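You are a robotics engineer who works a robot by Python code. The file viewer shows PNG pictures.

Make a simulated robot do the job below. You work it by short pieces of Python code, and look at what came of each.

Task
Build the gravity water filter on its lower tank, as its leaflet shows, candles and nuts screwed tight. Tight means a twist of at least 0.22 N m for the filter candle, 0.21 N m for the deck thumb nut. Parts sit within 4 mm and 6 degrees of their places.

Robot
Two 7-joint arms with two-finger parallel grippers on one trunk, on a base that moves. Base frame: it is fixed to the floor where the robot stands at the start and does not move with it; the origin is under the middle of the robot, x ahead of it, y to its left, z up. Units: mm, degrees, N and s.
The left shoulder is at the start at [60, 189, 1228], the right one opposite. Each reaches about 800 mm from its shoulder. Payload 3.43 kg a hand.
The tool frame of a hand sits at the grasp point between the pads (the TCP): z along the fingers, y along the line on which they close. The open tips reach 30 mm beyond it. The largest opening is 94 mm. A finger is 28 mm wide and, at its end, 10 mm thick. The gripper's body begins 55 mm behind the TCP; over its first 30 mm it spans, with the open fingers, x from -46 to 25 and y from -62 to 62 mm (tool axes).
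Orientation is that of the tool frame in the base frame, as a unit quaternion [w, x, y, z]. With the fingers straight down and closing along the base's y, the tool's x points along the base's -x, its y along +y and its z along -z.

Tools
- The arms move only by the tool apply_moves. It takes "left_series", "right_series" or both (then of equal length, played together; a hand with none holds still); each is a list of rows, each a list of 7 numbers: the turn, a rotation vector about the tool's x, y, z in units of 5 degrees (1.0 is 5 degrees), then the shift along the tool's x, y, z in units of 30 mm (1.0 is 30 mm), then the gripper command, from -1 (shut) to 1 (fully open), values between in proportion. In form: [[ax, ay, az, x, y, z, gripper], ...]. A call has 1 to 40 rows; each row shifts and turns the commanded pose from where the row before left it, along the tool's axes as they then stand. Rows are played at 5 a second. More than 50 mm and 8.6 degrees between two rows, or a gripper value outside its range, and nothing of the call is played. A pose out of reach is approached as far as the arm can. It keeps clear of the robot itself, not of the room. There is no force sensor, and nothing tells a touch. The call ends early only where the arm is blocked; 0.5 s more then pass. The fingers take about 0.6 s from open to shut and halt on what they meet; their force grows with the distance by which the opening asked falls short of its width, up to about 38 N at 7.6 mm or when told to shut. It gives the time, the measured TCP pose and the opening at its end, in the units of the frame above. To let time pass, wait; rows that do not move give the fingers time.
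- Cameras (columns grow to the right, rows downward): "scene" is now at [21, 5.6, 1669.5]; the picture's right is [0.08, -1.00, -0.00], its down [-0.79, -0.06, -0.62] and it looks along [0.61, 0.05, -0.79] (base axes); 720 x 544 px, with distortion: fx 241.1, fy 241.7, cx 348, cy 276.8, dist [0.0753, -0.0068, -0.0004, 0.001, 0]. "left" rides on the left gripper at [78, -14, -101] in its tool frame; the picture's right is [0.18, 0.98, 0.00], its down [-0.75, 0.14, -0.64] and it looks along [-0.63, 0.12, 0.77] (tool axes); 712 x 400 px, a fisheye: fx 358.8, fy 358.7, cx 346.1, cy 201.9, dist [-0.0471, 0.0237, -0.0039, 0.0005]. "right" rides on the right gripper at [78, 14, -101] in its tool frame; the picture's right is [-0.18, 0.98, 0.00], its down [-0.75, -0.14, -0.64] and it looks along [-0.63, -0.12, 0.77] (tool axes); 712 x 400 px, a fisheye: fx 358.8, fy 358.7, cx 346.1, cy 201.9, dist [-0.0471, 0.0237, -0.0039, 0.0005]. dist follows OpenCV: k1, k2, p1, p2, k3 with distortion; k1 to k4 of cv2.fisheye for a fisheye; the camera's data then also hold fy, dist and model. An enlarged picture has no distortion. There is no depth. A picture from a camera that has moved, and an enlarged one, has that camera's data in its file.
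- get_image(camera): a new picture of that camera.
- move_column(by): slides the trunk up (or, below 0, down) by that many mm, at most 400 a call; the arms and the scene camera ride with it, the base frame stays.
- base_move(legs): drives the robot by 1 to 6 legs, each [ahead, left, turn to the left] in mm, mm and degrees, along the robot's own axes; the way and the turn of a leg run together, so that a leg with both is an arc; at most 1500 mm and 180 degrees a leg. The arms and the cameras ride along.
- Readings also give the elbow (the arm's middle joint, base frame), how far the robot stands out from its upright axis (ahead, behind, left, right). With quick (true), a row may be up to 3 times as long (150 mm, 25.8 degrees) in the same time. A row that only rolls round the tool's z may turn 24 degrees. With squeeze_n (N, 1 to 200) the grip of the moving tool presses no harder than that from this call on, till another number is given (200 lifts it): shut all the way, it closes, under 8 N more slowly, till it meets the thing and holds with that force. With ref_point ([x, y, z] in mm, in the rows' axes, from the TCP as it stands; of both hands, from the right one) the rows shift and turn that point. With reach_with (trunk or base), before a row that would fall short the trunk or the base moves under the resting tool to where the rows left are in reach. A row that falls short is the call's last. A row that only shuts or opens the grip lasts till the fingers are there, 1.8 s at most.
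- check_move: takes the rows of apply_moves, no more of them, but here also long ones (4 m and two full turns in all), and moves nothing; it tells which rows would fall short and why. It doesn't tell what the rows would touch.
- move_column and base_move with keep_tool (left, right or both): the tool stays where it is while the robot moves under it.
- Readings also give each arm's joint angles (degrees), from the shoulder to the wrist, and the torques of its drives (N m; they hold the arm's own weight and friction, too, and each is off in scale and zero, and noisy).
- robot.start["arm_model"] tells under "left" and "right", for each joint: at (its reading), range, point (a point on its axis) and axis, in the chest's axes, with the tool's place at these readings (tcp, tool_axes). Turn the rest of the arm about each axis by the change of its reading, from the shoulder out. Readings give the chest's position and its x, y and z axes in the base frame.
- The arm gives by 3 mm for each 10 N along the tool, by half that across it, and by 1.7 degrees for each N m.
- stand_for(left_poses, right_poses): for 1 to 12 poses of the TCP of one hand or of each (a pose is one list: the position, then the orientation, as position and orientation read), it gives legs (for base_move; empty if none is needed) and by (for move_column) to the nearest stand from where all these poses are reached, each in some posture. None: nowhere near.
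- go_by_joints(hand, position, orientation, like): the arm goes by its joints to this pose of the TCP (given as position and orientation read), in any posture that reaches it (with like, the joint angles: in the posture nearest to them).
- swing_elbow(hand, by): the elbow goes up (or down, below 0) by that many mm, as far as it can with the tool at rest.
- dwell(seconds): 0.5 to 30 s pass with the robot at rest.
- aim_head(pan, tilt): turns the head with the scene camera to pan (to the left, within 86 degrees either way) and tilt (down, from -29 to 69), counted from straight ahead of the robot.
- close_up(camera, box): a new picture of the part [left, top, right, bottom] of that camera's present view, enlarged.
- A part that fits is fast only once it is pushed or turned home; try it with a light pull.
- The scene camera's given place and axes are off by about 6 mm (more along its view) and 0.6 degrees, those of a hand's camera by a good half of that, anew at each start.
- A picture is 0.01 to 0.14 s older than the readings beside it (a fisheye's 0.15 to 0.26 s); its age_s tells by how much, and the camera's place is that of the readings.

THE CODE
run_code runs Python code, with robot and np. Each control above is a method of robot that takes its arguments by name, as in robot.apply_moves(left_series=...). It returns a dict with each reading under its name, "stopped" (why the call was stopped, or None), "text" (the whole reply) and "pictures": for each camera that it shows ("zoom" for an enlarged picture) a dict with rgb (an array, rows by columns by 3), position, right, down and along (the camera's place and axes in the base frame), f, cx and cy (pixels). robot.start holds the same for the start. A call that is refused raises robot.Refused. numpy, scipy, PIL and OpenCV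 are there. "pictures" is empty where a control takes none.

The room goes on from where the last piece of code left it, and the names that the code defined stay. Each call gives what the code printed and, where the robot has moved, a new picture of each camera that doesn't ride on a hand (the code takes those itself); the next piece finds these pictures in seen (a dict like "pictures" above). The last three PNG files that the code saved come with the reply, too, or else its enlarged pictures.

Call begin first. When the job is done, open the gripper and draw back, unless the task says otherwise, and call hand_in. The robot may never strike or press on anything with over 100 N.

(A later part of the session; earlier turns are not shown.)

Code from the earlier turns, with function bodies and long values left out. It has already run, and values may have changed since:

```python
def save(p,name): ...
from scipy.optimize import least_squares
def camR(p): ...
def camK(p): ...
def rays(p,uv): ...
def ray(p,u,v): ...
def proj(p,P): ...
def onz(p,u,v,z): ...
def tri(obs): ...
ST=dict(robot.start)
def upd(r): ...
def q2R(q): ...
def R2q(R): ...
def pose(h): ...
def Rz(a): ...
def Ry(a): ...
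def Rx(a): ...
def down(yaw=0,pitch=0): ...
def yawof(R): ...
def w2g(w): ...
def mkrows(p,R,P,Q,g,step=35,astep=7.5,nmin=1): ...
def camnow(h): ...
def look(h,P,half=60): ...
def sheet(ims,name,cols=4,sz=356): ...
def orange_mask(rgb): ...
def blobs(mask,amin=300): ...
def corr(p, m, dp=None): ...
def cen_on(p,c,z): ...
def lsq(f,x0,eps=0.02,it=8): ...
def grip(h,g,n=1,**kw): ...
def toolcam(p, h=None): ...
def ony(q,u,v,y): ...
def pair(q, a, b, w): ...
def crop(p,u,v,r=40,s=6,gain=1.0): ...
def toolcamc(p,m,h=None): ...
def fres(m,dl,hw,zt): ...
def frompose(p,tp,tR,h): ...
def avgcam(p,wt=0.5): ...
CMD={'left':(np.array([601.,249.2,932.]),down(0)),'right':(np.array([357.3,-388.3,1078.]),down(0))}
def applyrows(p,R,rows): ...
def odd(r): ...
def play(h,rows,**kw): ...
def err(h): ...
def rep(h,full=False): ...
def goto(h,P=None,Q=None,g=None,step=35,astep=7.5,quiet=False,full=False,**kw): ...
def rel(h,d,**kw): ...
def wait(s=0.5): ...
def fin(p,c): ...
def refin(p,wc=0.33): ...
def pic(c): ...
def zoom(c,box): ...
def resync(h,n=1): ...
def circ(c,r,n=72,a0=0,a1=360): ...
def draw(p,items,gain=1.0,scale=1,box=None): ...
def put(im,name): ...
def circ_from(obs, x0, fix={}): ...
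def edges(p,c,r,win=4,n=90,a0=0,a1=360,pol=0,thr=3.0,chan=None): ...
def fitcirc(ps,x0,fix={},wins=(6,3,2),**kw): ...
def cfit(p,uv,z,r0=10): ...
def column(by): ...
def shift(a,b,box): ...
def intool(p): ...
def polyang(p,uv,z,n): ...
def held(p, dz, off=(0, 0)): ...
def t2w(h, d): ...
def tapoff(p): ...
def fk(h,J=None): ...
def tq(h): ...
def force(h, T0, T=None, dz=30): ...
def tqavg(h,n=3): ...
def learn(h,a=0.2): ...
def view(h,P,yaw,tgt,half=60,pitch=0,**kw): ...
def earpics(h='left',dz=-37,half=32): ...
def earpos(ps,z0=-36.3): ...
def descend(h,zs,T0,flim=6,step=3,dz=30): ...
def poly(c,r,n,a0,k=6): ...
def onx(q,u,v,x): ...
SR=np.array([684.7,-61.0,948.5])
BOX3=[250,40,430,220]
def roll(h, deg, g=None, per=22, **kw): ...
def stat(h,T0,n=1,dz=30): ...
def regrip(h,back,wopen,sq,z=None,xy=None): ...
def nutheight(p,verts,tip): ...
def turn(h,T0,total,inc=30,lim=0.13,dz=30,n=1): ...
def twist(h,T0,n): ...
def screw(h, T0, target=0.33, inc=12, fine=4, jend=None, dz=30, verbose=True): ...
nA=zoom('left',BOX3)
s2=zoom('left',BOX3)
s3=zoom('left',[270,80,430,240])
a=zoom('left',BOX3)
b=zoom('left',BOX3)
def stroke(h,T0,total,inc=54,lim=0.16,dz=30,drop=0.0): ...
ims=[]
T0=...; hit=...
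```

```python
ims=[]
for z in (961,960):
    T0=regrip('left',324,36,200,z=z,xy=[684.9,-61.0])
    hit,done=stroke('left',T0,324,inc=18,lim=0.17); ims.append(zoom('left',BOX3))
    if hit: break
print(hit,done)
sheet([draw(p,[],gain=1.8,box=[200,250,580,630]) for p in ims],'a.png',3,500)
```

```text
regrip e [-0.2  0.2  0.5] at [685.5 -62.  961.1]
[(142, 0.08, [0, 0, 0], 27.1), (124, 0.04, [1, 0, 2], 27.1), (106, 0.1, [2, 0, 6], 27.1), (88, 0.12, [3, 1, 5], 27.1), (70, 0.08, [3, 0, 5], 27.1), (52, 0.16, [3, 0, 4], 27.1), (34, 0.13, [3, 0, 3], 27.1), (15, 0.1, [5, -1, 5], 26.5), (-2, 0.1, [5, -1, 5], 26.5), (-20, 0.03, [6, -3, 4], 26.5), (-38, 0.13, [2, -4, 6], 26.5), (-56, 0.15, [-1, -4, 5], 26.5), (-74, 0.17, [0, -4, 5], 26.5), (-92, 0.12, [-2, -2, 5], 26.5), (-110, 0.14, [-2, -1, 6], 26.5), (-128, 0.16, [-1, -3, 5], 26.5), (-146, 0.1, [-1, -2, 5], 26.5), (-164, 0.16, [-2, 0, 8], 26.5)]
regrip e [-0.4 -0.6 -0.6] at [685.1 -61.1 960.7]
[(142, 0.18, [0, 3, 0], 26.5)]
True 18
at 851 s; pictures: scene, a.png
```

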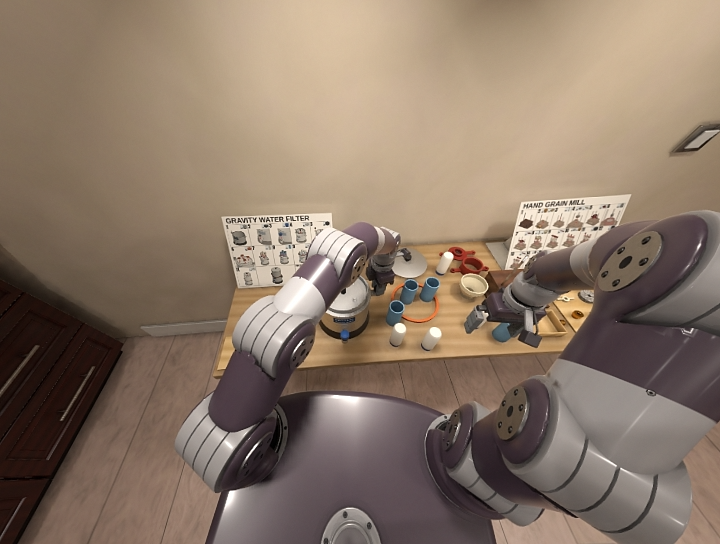

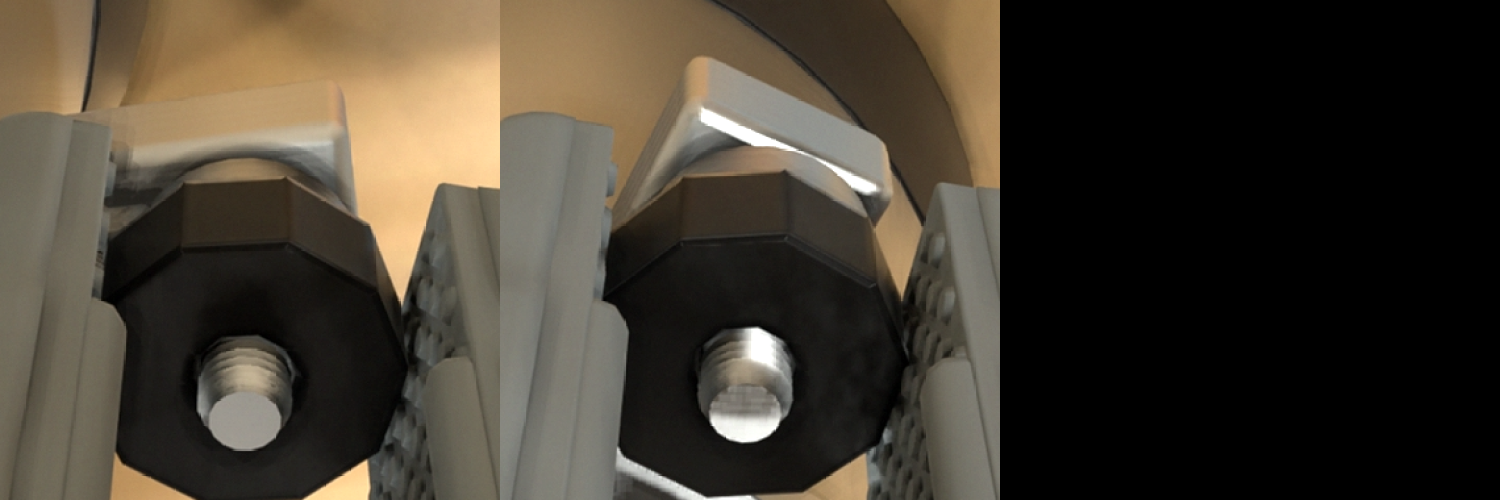

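```python
def tighten(h,T0,inc=12,target=0.34,peak=0.5,maxdeg=330,box=None,dz=30,every=3):
    sg=1 if h=='left' else -1; log=[]; ims=[]; done=0; ok=False
    while done<maxdeg and sg*ST[h+'_joint angles'][6]+165>inc:
        r=roll(h,-inc,per=12); done+=inc; a=-sg*(tq(h)-T0)[6]
        T=tqavg(h,3 if a>0.2 else 1); t=-sg*(T-T0)[6]; F=force(h,T0,T,dz)
        log.append((round(ST[h+'_joint angles'][6]),round(float(a),2),round(float(t),2),F.round().astype(int).tolist(),ST[h+'_gripper_width']))
        ok=(t>=target and a>0.2) or (a>=peak and t>0.22)
        if box is not None and (len(log)%every==1 or ok): ims.append(zoom(h,box))
        if ok or r['bad'] or np.abs(F).max()>14: break
    print(log); return ok,ims
ok,ims=tighten('left',T0,box=BOX3); print(ok)
sheet([draw(p,[],gain=1.8,box=[200,250,580,630]) for p in ims],'a.png',4,380)
```

```text
[(130, 0.17, 0.05, [4, 4, -2], 26.5), (118, 0.11, 0.16, [2, 3, 0], 26.5), (106, 0.23, 0.16, [2, 1, 0], 26.2), (94, 0.2, 0.12, [2, 1, 1], 26.2), (82, 0.22, 0.11, [2, 0, 0], 26.2), (70, 0.18, 0.21, [3, 0, -1], 26.1), (58, 0.23, 0.07, [3, 1, 1], 26.1), (46, 0.22, 0.16, [3, 0, 0], 26.1), (34, 0.25, 0.12, [3, 1, 0], 26.1), (22, 0.24, 0.15, [3, 1, 0], 26.1), (10, 0.34, 0.16, [3, 1, 0], 26.1), (-1, 0.46, 0.36, [-1, 3, 0], 26.9)]
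True
at 871 s; pictures: scene, a.png
```

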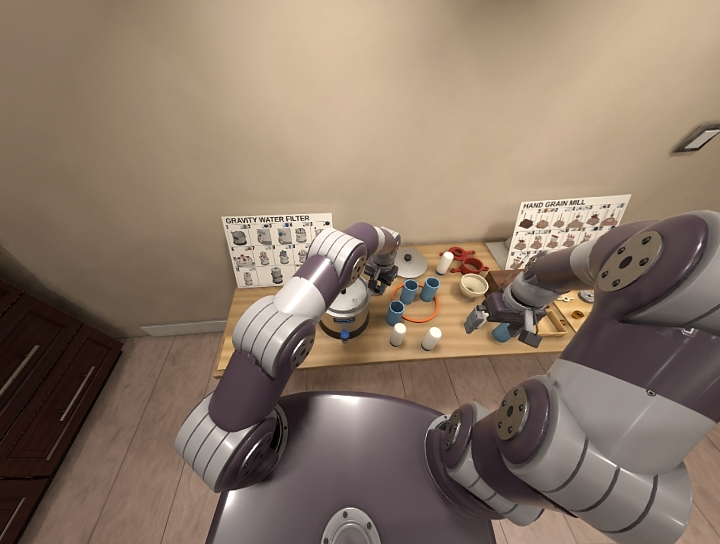

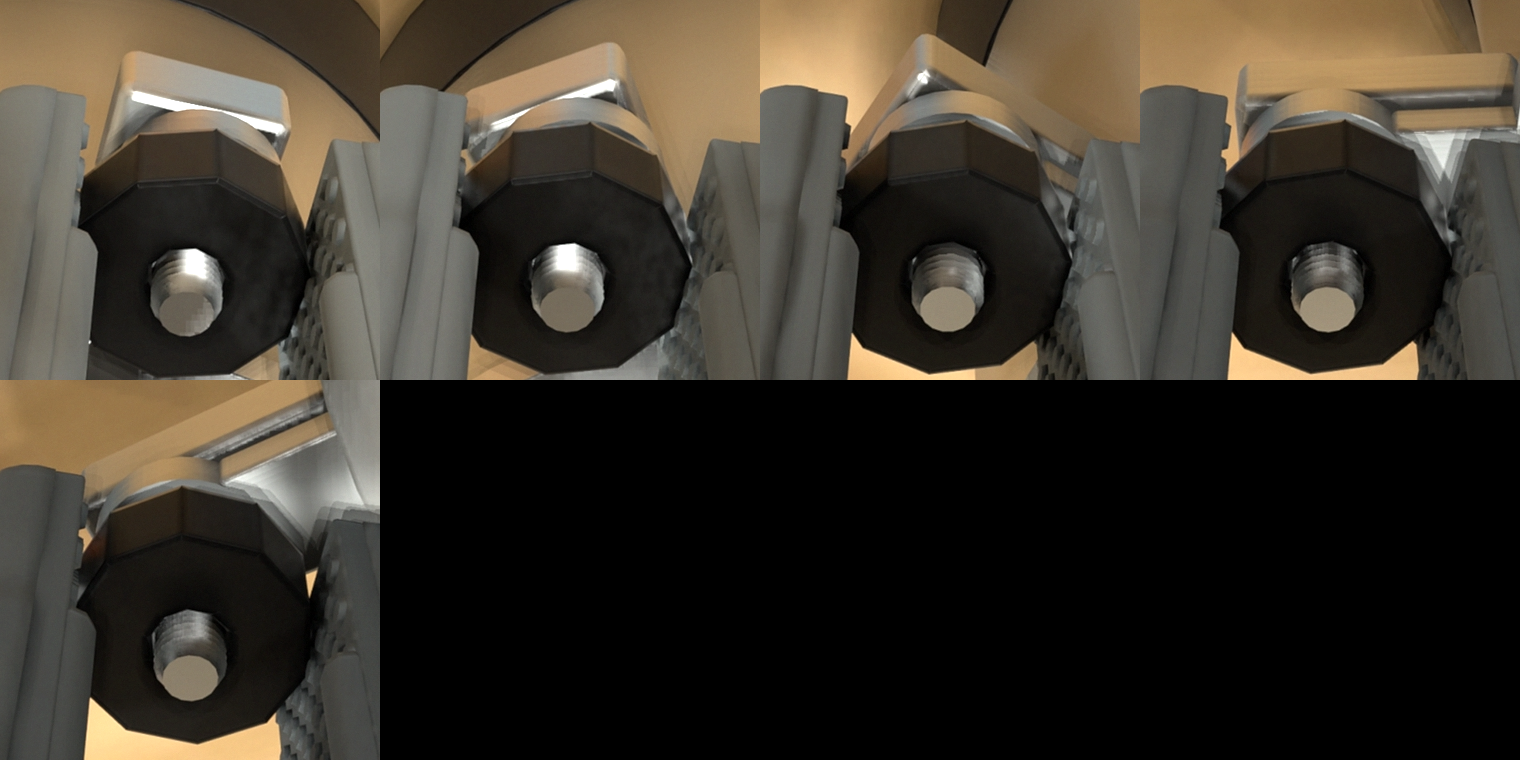

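```python
ok,ims=tighten('left',T0,inc=9,box=BOX3,maxdeg=45,every=2); print(ok)
roll('left',1.5); grip('left',w2g(37)); wait(0.5)
nB=zoom('left',BOX3)
rel('left',[0,0,60],step=15,quiet=True); wait(); print(learn('left',0.5))
goto('left',[654.8,177.3,1020],down(16),quiet=True); wait(); print(learn('left',0.4))
goto('left',[654.8,177.3,975],quiet=True); wait(); print(learn('left',0.4))
nC=zoom('left',BOX3)
sheet([draw(p,[],gain=1.8,box=[200,250,580,630]) for p in ims+[nB,nA]]+[draw(nC,[circ([*nC['eP'][:2],948.4],2.8)],gain=1.8,box=[200,200,580,580])],'a.png',4,380)
```

```text
[(-10, 0.27, 0.25, [2, -1, 0], 26.8), (-19, 0.38, 0.26, [-2, 0, -1], 26.3), (-28, 0.46, 0.41, [0, 0, 1], 26.5)]
True
[ 0.24 -0.02  1.05]
[-1.64  1.32  0.3 ]
[0.88 0.13 1.62]
at 886 s; pictures: scene, a.png
```

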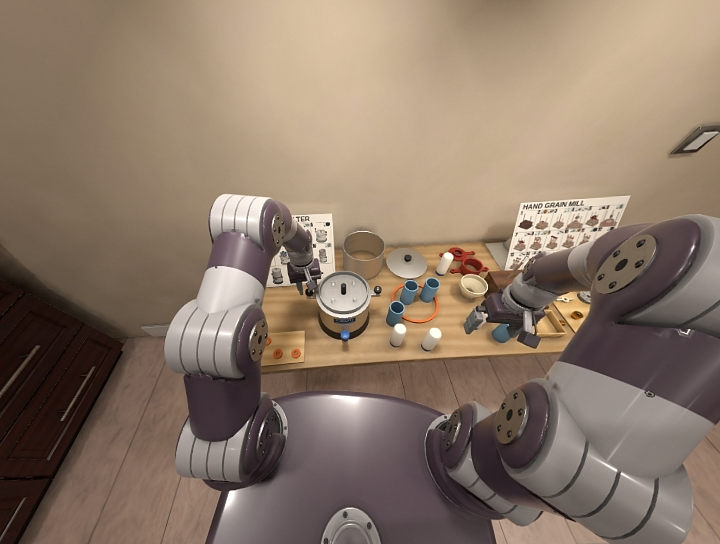

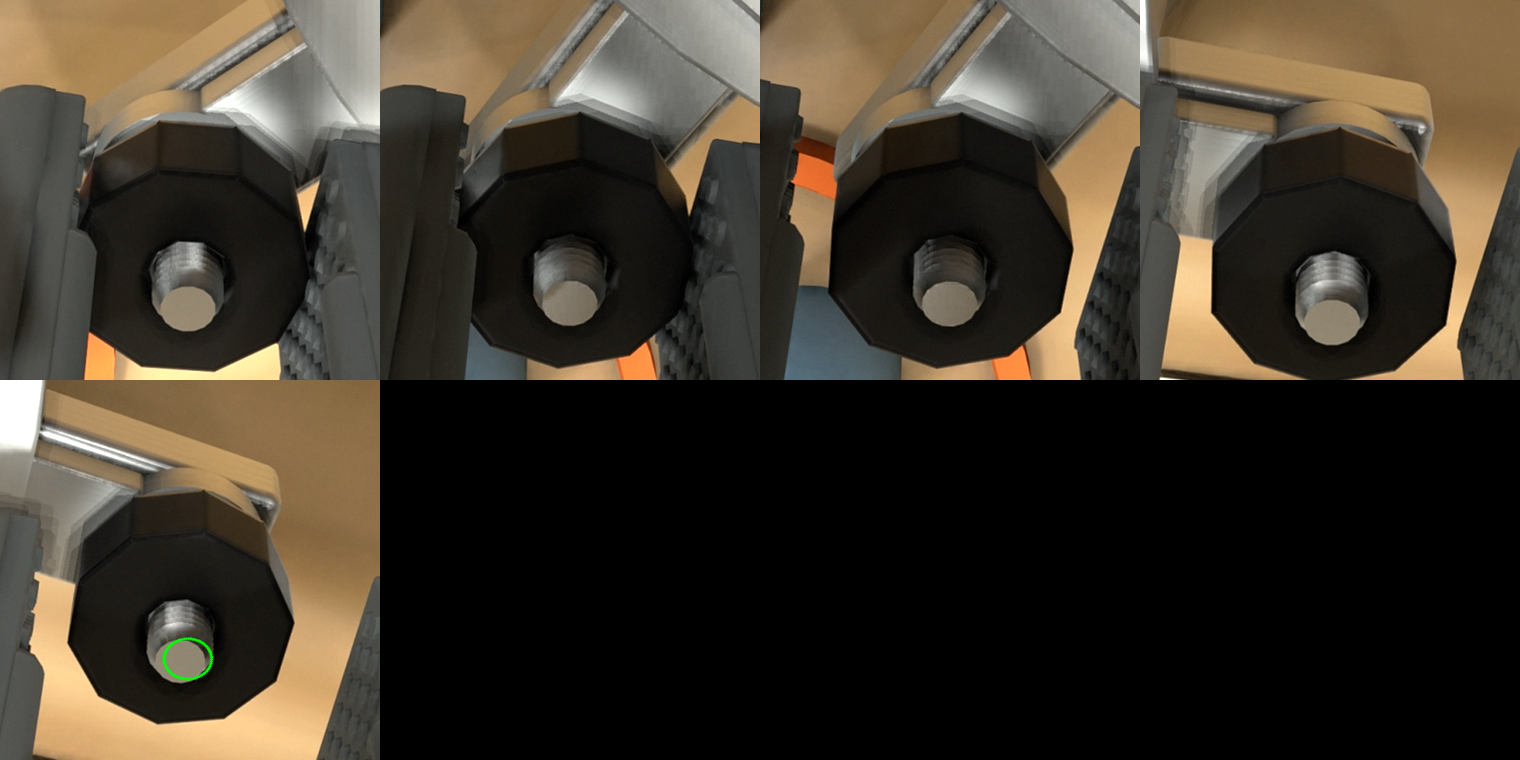

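```python
P=CMD['left'][0]+t2w('left',[0,-0.8,0]); P[2]=959.5
goto('left',P,step=8); T0=tqavg('left',4); grip('left',-1,squeeze_n=200); wait(0.5)
ok,ims=tighten('left',T0,inc=7,box=BOX3,maxdeg=42,every=2); print(ok)
roll('left',1.5); grip('left',w2g(37)); wait(0.5)
rel('left',[0,0,70],step=15,quiet=True); wait(); print(learn('left',0.4))
sheet([draw(p,[],gain=1.8,box=[200,250,580,630]) for p in ims],'a.png',4,380)
TC=np.array([669.6,58.1,926.])
goto('left',[640,100,1050],g=1,quiet=True)
VD=[view('left',TC+Rz(y)@np.array([-10,0,0])+[0,0,115],y,TC+[0,0,5],150) for y in (-70,10,100)]
DSt=[np.r_[TC[:2]+52.3*np.array([np.cos(np.radians(52.25+90*k)),np.sin(np.radians(52.25+90*k))]),941.5] for k in range(4)]
sheet([draw(p,[circ(s,5,24) for s in DSt]+[circ([*TC[:2],945],85,180)]) for p in VD],'b.png',3,712)
```

```text
left t 886.7 cmd [655.4 176.6 959.5] yaw 16.0 err [-0.2  0.4 -0.1] [ 0. -0. -0.] w 36.5 T [0.62, -13.64, -9.55, -3.4, 0.07, 0.03, -0.04]
[(12, 0.5, 0.24, [1, 0, -3], 26.4), (4, 0.56, 0.4, [0, 0, -3], 26.6)]
True
[-2.2   1.48 -0.45]
left [ 666.   67. 1041.] -70 e [-1.5 -1.5 -0.5] J [-15.6, 32.3, 18.8, 81.5, 0.4, 47.2, -54.7]
left [ 660.   56. 1041.] 10 e [ 0.8 -0.5  0.2] J [-17.3, 31.7, 19.3, 81.7, -0.2, 46.9, 27.4]
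left [ 671.   48. 1041.] 100 e [ 0.2 -0.5  0.7] J [-17.7, 34.1, 18.4, 78.3, 0.0, 49.0, 117.5]
at 908 s; pictures: scene, a.png
```

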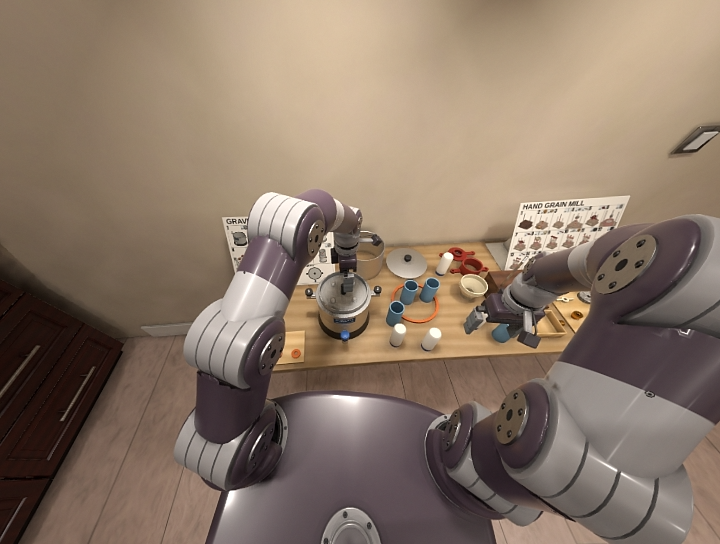

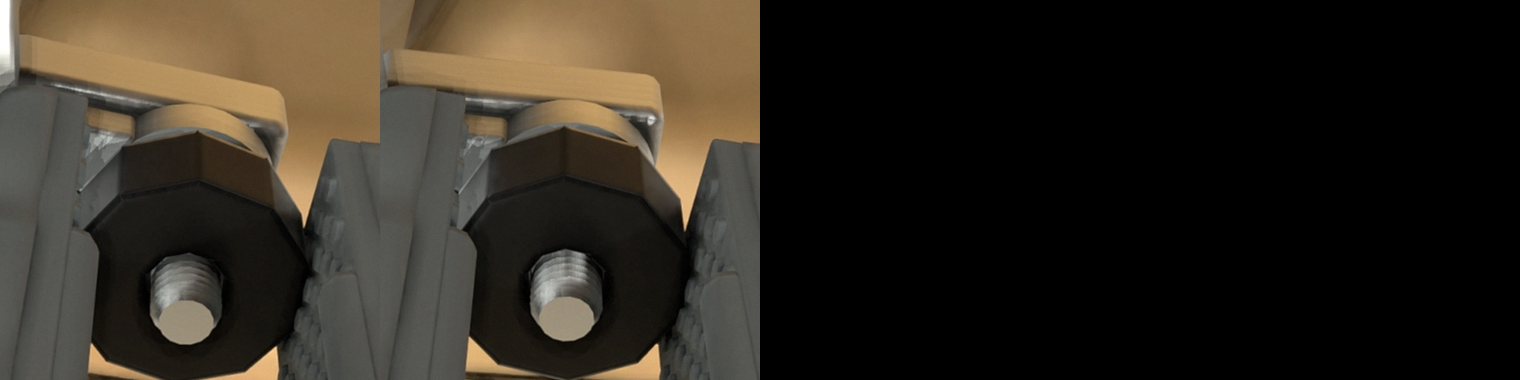

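View /workdir/runs/start0/b.png

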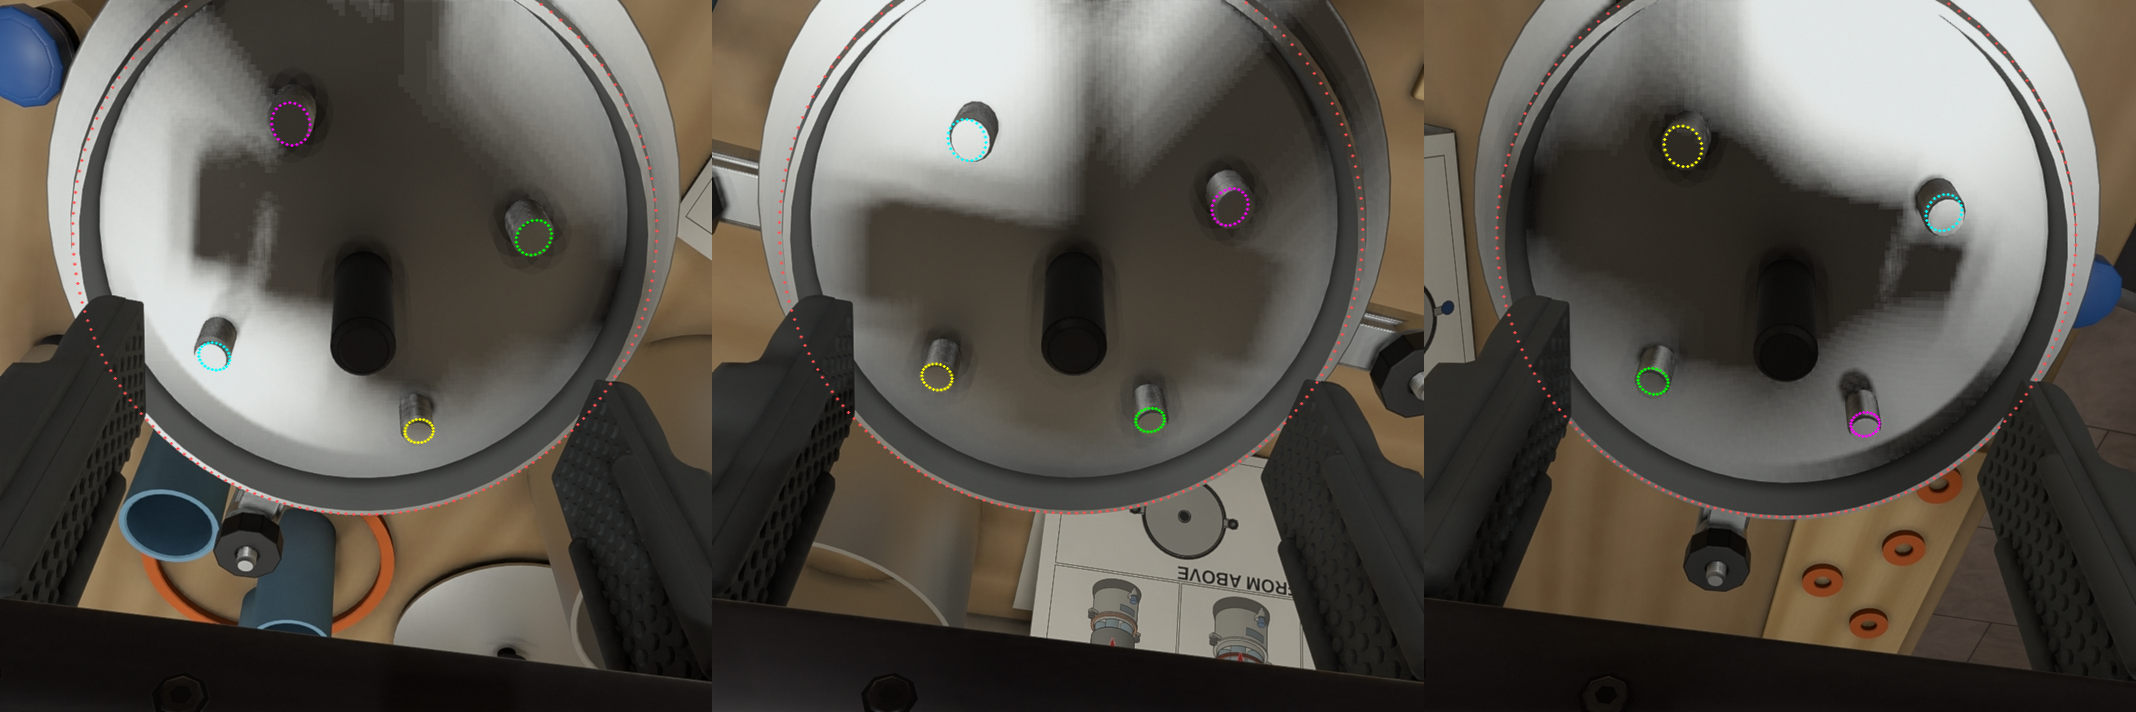

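```python
WS=np.array([[499.4,217.0],[493.8,281.0],[537,335],[481.6,369.2]])
def redchan(f): return (f[...,0]-1.45*f[...,1])/(f[...,0]+20)*255
def washer_tool(p,ztop,fixz=True,x0=(0,0)):
    # top edge (far side) and bottom edge (near side) of an orange washer, in the hand-down frame
    q=intool(p); x=np.array([*x0,ztop,16.]); th=4.3
    for w in (30,8,3):
        e1=edges(q,x[:3],16,w,60,-75,75,pol=-1,chan=redchan); e2=edges(q,x[:3]-[0,0,th],16,w,60,105,255,pol=-1,chan=redchan)
        def f(y):
            o=[]
            for e,z in((e1,y[2]),(e2,y[2]-th)):
                d=rays(q,e); X=q['position']+d*((z-q['position'][2])/d[:,2])[:,None]; o+=list(np.hypot(X[:,0]-y[0],X[:,1]-y[1])-16)
            return np.r_[o,(y[2]-ztop)*(50 if fixz else 0.01)]
        s=least_squares(f,x[:3],loss='cauchy',f_scale=0.2); x[:3]=s.x
    return x[:3],round(float(np.median(np.abs(s.fun))),3)
BOXW=[255,60,435,240]
def touch(h,z0,zmin,T0,lim=2.5,st=1.0):
    z=z0
    while z>=zmin:
        P=CMD[h][0].copy(); P[2]=z; goto(h,P,quiet=True,step=4); T=(tq(h)+tqavg(h,1))/2; F=force(h,T0,T)
        if F[2]<-lim: return z,F
        z-=st
    return None,F
def to_washer(i,yaw):
    goto('left',[560,200,1020],down(yaw),g=w2g(46),quiet=True); learn('left')
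    goto('left',[*WS[i],900],quiet=True); wait(); learn('left',0.4)
    goto('left',[*WS[i],815],quiet=True); wait(); learn('left',0.3)
    p=zoom('left',BOXW); x,m=washer_tool(p,772.9-p['eP'][2]); print('washer',x,m,'free z',washer_tool(p,772.9-p['eP'][2],False))
    P=CMD['left'][0]+t2w('left',[x[0],x[1],0]); P[2]=803; goto('left',P,step=6,quiet=True); T0=tqavg('left',3)
    z,F=touch('left',801,795,T0); print('touch',z,F.round(1),pose('left')[0])
    p=zoom('left',BOXW); x,m=washer_tool(p,-25.6); print('washer',x,m,'free z',washer_tool(p,-25.6,False))
    return p,x,z
p,x,z=to_washer(0,52.25)
put(draw(intool(p),[circ(x,16),circ(x-[0,0,4.3],16),circ(x,7)]),'a.png')
```

```text
washer [ -0.08   1.44 -40.7 ] 0.073 free z (array([ -2.64,   0.94, -37.09]), 0.058)
touch 797.0 [-0.9 -0.1 -2.5] [498.1 217.6 798.5]
washer [  0.71  -0.63 -25.6 ] 0.094 free z (array([ -2.24,  -1.24, -21.93]), 0.064)
at 921 s; pictures: scene, a.png
```

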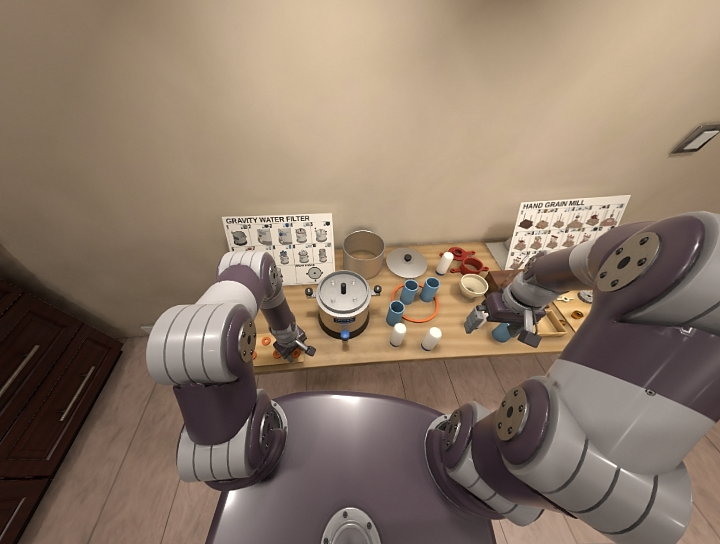

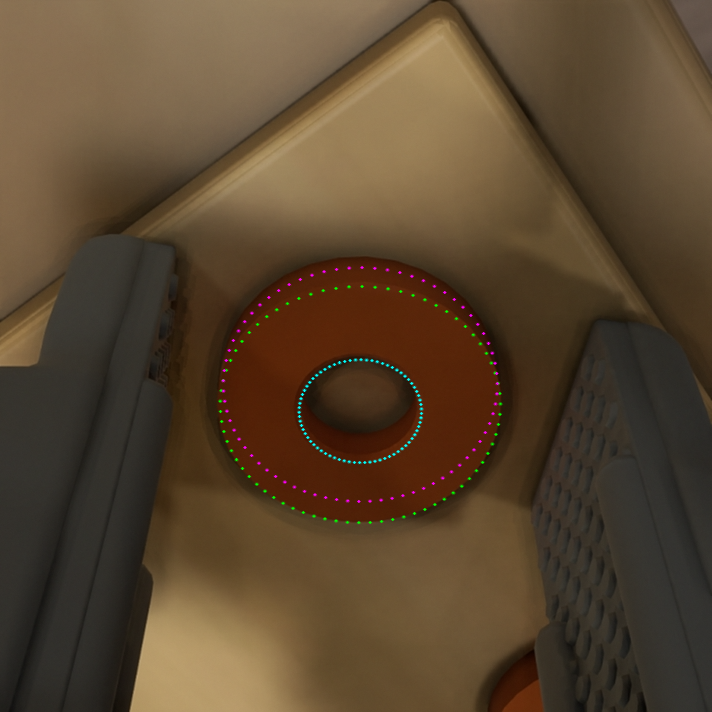

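```python
WR,WT=16.4,5.0
def washer_tool(p,zb,x0=(0,0),free=False,r=None,a1=(-75,75),a2=(105,255)):
    # zb: height of the washer's underside in the hand-down frame
    q=intool(p); x=np.array([*x0,zb,WR,WT])
    for w in (30,8,3):
        e1=edges(q,[x[0],x[1],x[2]+x[4]],x[3],w,60,*a1,pol=-1,chan=redchan); e2=edges(q,x[:3],x[3],w,60,*a2,pol=-1,chan=redchan)
        def f(y):
            o=[]
            for e,z in((e1,y[2]+y[4]),(e2,y[2])):
                d=rays(q,e); X=q['position']+d*((z-q['position'][2])/d[:,2])[:,None]; o+=list(np.hypot(X[:,0]-y[0],X[:,1]-y[1])-y[3])
            k=0.01 if free=='size' else 50
            return np.r_[o,(y[2]-zb)*(0.01 if free=='z' else 50),(y[3]-WR)*k,(y[4]-WT)*k]
        s=least_squares(f,x,loss='soft_l1',f_scale=0.2); x=s.x
    return x,round(float(np.median(np.abs(s.fun))),3)
print(washer_tool(p,-30,free='size'))
x,_=washer_tool(p,-30,free='size'); WR,WT=x[3],x[4]
def grab_washer(z):
    P=CMD['left'][0].copy(); P[2]=z+1.6; goto('left',P,quiet=True)
    grip('left',-1,squeeze_n=15); wait(0.5); print('w',ST['left_gripper_width'])
    rel('left',[0,0,30],step=10,quiet=True); wait()
    p=zoom('left',BOXW); x=washer_tool(p,-30.5,free='z',a1=(-45,60),a2=(130,235)); print('in hand',x)
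    return p,x[0]
def over_stud(k,yaw,z=990):
    S=DSt[k]
    goto('left',[540,220,1020],quiet=True); learn('left')
    goto('left',[*S[:2],1020],down(yaw),quiet=True); wait(); learn('left',0.4)
    goto('left',[*S[:2],z],quiet=True,step=15); wait(); print(learn('left',0.3))
    return zoom('left',BOXW)
p1_,xw=grab_washer(z)
p2_=over_stud(0,52.25,998)
sheet([draw(intool(p1_),[circ(xw,WR),circ(xw[:3]+[0,0,WT],WR)]),draw(p2_,[circ(DSt[0],5,36),circ([*p2_['eP'][:2],941.5],5,36)],gain=1.4)],'a.png',2,712)
```

```text
(array([ -0.41,  -0.94, -30.  ,  16.06,   5.73]), 0.033)
w 30.6
in hand (array([ -0.57,  -0.04, -30.07,  16.06,   5.73]), 0.035)
[-0.53 -0.34  0.4 ]
at 930 s; pictures: scene, a.png
```

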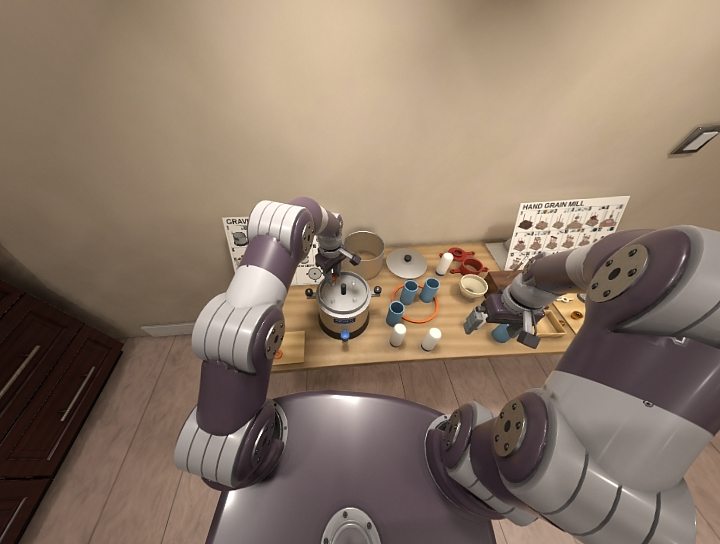

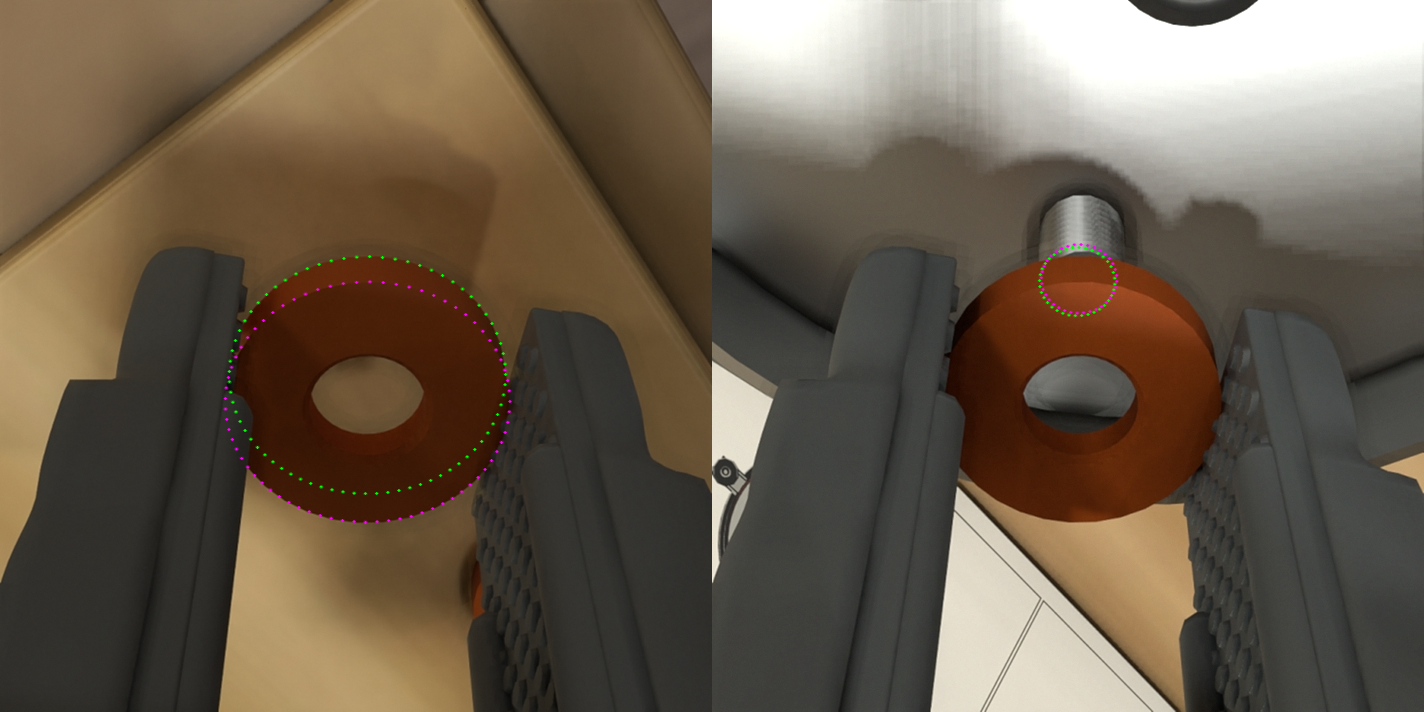

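```python
def put_washer(k,xw,off=(0,0)):
    S=DSt[k]; P=np.r_[S[:2],976]+t2w('left',[off[0]-xw[0],off[1]-xw[1],0])
    goto('left',P,step=8,quiet=True); T0=tqavg('left',2)
    ok=descend('left',[971,968,965,961,958,956.5,955,953.5],T0,flim=3.5)
    a=zoom('left',BOXW); z=pose('left')[0][2]
    if z>959.5: print('NOT DOWN',z); return False,[a]
    rel('left',[0,0,1.5],quiet=True); grip('left',w2g(42)); wait(0.5)
    rel('left',[0,0,45],step=15,quiet=True); wait(); print(learn('left',0.4))
    return True,[a,zoom('left',BOXW)]
ok,ims=put_washer(0,xw,(0,0.4))
sheet([draw(p,[circ([*DSt[0][:2],931.7],16)],gain=1.3) for p in ims],'a.png',2,712)
```

```text
z 971.0 F [-0.1  0.1  0.4] T7 -0.06 err [ 0.7  0.3 -1.2] [-0.1 -0.1  0. ] w 30.6
z 968.0 F [ 0.   0.  -0.1] T7 -0.02 err [ 0.8  0.3 -1. ] [-0.1 -0.1  0. ] w 30.6
z 965.0 F [ 0. -0. -0.] T7 0.00 err [ 1.6 -1.4 -0.8] [-0.1 -0.1  0. ] w 30.6
z 961.0 F [ 0.4 -0.  -0.4] T7 -0.01 err [ 1.7 -0.2  0.3] [-0.1 -0.1  0. ] w 30.6
z 958.0 F [ 0.2 -0.4 -0.2] T7 0.02 err [ 0.9 -0.4 -0.4] [-0.1 -0.1  0. ] w 30.6
z 956.5 F [-0.4 -0.  -0.2] T7 -0.00 err [-0.5 -0.4 -0.7] [-0.1 -0.1  0. ] w 30.6
z 955.0 F [ 0.5 -1.4 -4.6] T7 -0.01 err [-0.4 -0.5  0.8] [-0. -0.  0.] w 30.6
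[0.12 0.03 0.57]
at 944 s; pictures: scene, a.png
```

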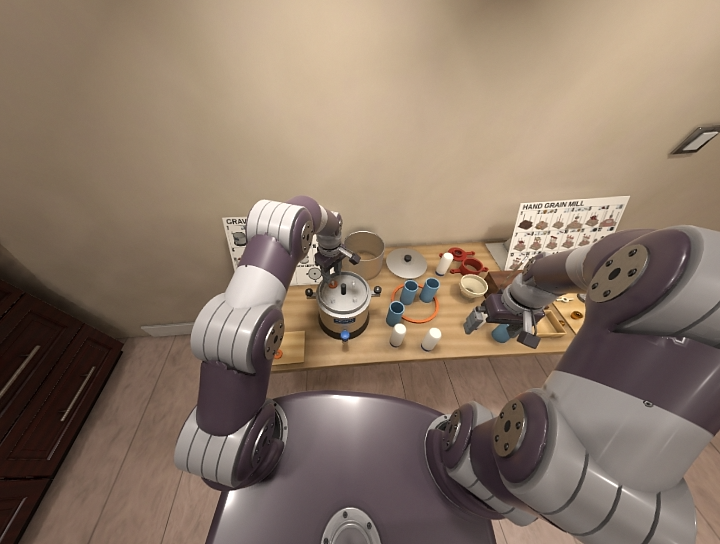

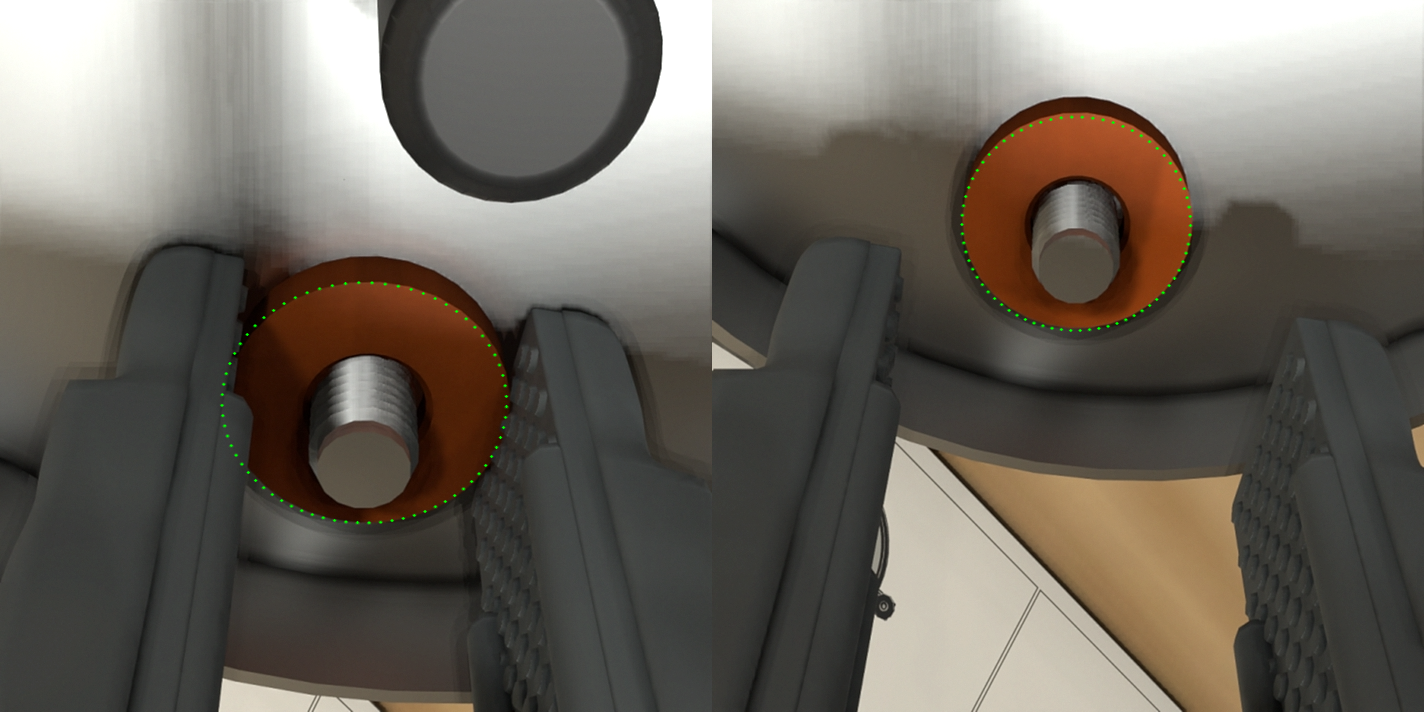

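```python
def to_washer(i,yaw):
    P=CMD['left'][0].copy(); P[2]=1020; goto('left',P,quiet=True)
    goto('left',[540,240,1020],down(yaw),g=w2g(46),quiet=True); learn('left')
    goto('left',[*WS[i],900],quiet=True); wait(); learn('left',0.4)
    goto('left',[*WS[i],815],quiet=True); wait(); learn('left',0.3)
    p=zoom('left',BOXW); x,m=washer_tool(p,768.5-p['eP'][2]); print('washer',x,m)
    assert m<0.15 and np.hypot(*x[:2])<4
    P=CMD['left'][0]+t2w('left',[x[0],x[1],0]); P[2]=803; goto('left',P,step=6,quiet=True); T0=tqavg('left',3)
    z,F=touch('left',800,794,T0); print('touch',z,F.round(1),pose('left')[0])
    assert z is not None
    p=zoom('left',BOXW); x,m=washer_tool(p,-30); print('washer',x,m)
    assert m<0.15 and np.hypot(*x[:2])<3
    return p,x,z
def do_washer(i,k,yaw):
    p,x,z=to_washer(i,yaw)
    p1_,xw=grab_washer(z)
    assert 29<ST['left_gripper_width']<33
    p2_=over_stud(k,yaw,1004)
    ok,ims=put_washer(k,xw)
    return ok,[draw(p2_,[circ(DSt[k],5,36),circ([*p2_['eP'][:2],941.5],5,36)],gain=1.3)]+[draw(p,[circ([*DSt[k][:2],931.7],16)],gain=1.3) for p in ims]
ok,ims=do_washer(1,3,-37.75); print(ok); sheet(ims,'a.png',3,500)
```

```text
washer [ -1.38  -0.64 -45.98  16.06   5.73] 0.08
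touch 798.0 [ 2.  -1.1 -2.9] [492.4 280.6 798.2]
washer [  0.94   0.3  -30.    16.06   5.73] 0.035
w 31.2
in hand (array([  1.21,  -0.02, -30.08,  16.06,   5.73]), 0.031)
[-1.12 -0.86 -1.21]
z 971.0 F [ 0.9 -0.2 -3.7] T7 -0.05 err [0.4 1.  1.9] [-0.  -0.1 -0. ] w 31.2
NOT DOWN 972.9
False
at 970 s; pictures: scene, a.png
```

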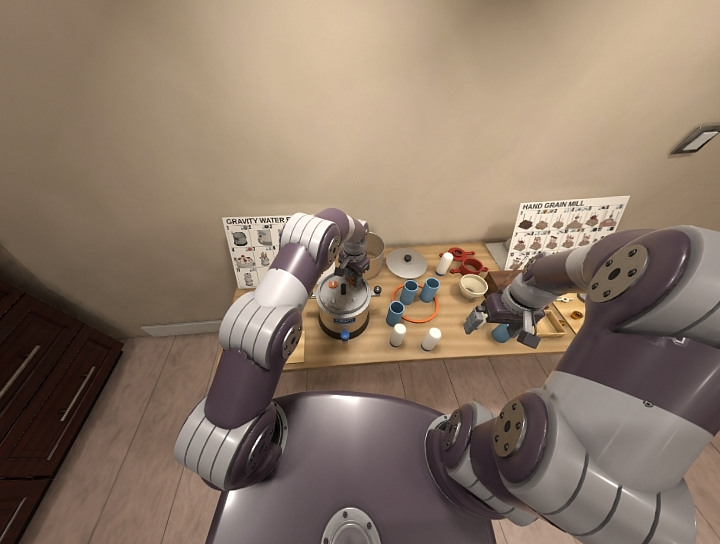

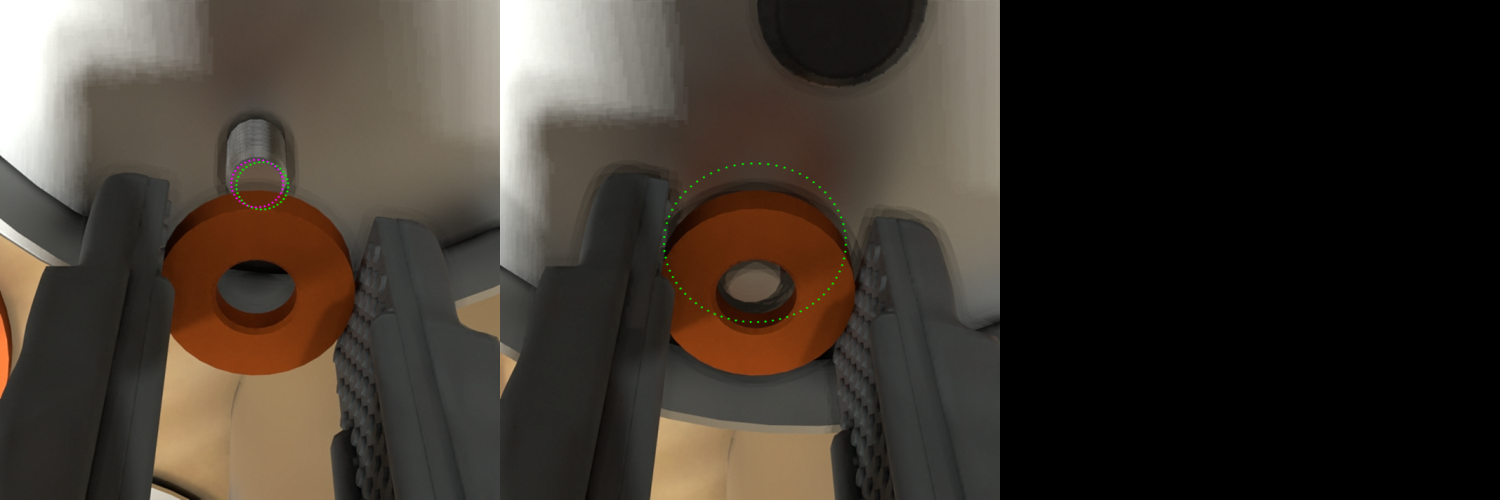

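```python
rel('left',[0,0,2.0],quiet=True); wait()
a=zoom('left',[315,130,375,190]); q=intool(a)
put(draw(q,[circ([1.2,0,-30.1],6.5),circ([1.2,0,-30.6],5)],gain=1.8),'a.png'); print(a['eP'])
```

```text
[709.64  27.22 972.9 ]
at 970 s; pictures: scene, a.png
```

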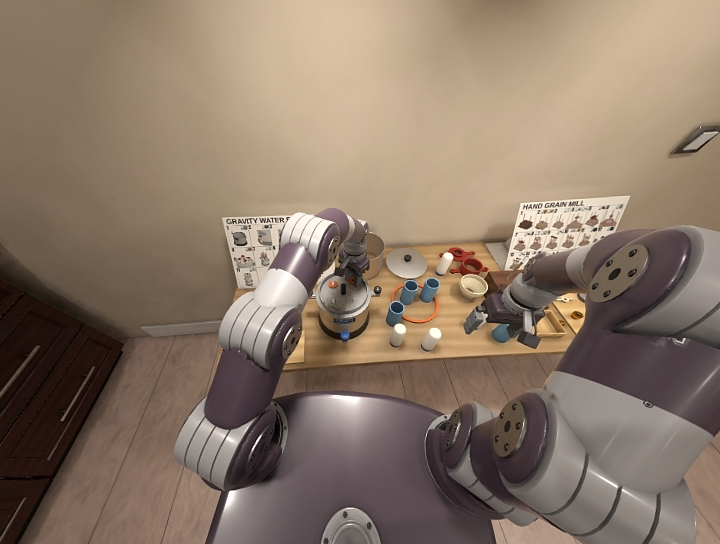

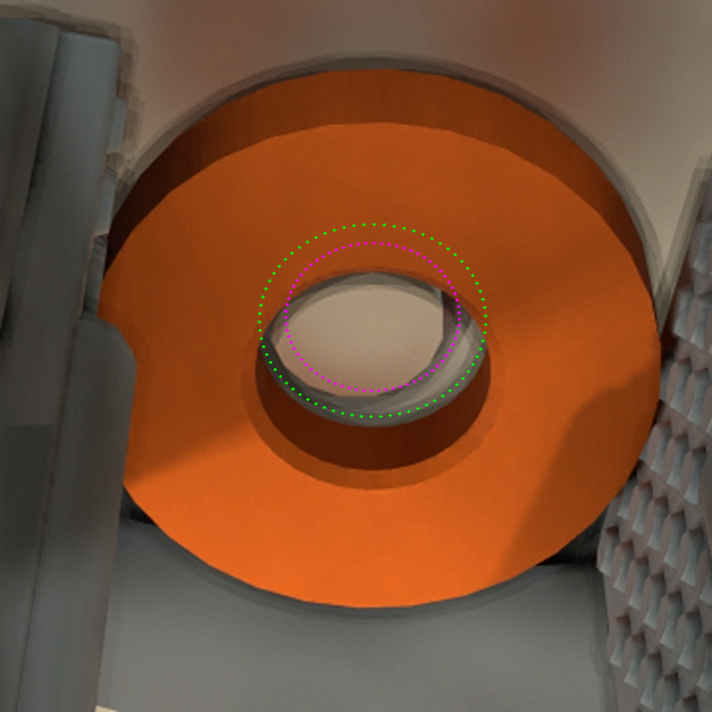

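```python
def finish_washer(k,shift):
    rel('left',t2w('left',[shift[0],shift[1],2]),quiet=True); T0=tqavg('left',2)
    ok=descend('left',[971,969,966,961,958,956.5,955,953.5],T0,flim=3.5)
    a=zoom('left',BOXW); z=pose('left')[0][2]
    if z>959.5: print('NOT DOWN',z); return False,[a]
    rel('left',[0,0,1.5],quiet=True); grip('left',w2g(42)); wait(0.5)
    rel('left',[0,0,45],step=15,quiet=True); wait(); print(learn('left',0.4))
    return True,[a,zoom('left',BOXW)]
ok,ims=finish_washer(3,(0,-1.1))
sheet([draw(p,[circ([*DSt[3][:2],931.7],16)],gain=1.3) for p in ims],'a.png',2,600)
```

```text
z 971.0 F [ 0.7  0.  -3.4] T7 -0.03 err [2.1 0.2 1.5] [-0.  -0.1 -0. ] w 31.2
z 969.0 F [ 1.  -1.5 -3.7] T7 -0.00 err [ 0.7 -0.8 -0.9] [ 0.2  0.3 -0. ] w 31.2
NOT DOWN 968.1
at 974 s; pictures: scene, a.png
```

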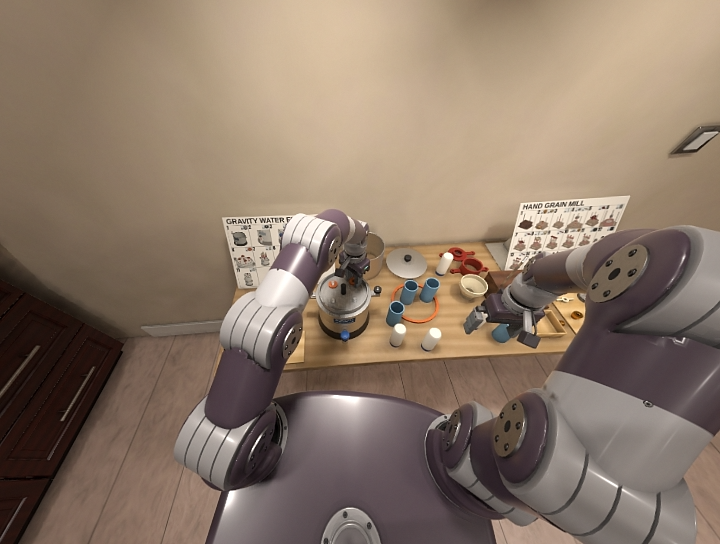

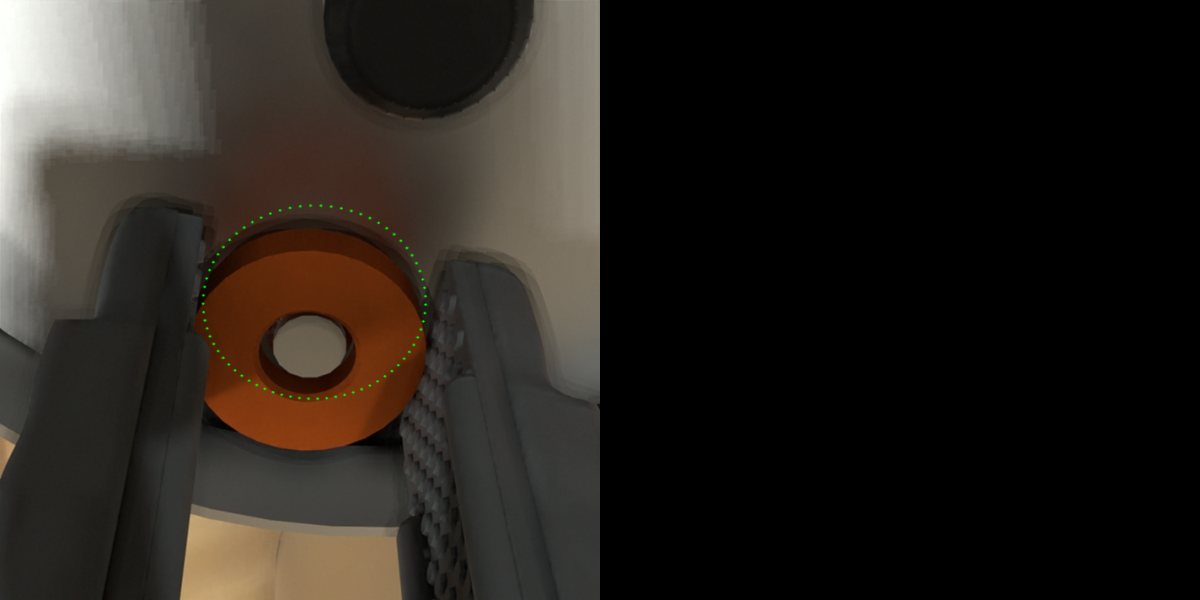

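```python
rel('left',[-0.4,0.6,0],quiet=True)
def finish2(T0,zs=(966,962,958,956.5,955,953.5),flim=6):
    ok=descend('left',zs,T0,flim=flim)
    a=zoom('left',BOXW); z=pose('left')[0][2]
    if z>959: print('NOT DOWN',z); return False,[a]
    rel('left',[0,0,2],quiet=True); grip('left',w2g(42)); wait(0.5)
    rel('left',[0,0,45],step=15,quiet=True); wait(); print(learn('left',0.4))
    return True,[a,zoom('left',BOXW)]
T0=np.array(T0)
rel('left',[0,0,1],quiet=True); T0=tqavg('left',2)
ok,ims=finish2(T0)
sheet([draw(p,[circ([*DSt[3][:2],931.7],16)],gain=1.3) for p in ims],'a.png',2,600)
```

```text
z 966.0 F [-0.1 -0.2 -0.2] T7 -0.01 err [ 1.1 -0.6 -0.6] [ 0.1 -0.  -0.1] w 31.2
z 962.0 F [-0.2  0.2  0.2] T7 0.00 err [0.2 1.1 1.4] [ 0.1 -0.  -0.1] w 31.2
z 958.0 F [-0.1 -0.1 -0.3] T7 -0.02 err [ 1.9 -1.3  1.5] [ 0.1 -0.  -0.1] w 31.2
z 956.5 F [-0.1 -0.   0. ] T7 -0.01 err [ 1.5 -0.3 -0.7] [ 0.1 -0.  -0.1] w 31.2
z 955.0 F [-0.1 -0.   0.1] T7 -0.01 err [ 0.6 -0.3  1.8] [ 0.1 -0.  -0.1] w 31.2
z 953.5 F [-0.   1.2 -3.7] T7 -0.03 err [0.6 0.2 3.2] [ 0.   0.  -0.1] w 31.2
[ 0.85 -0.33  0.65]
at 986 s; pictures: scene, a.png
```

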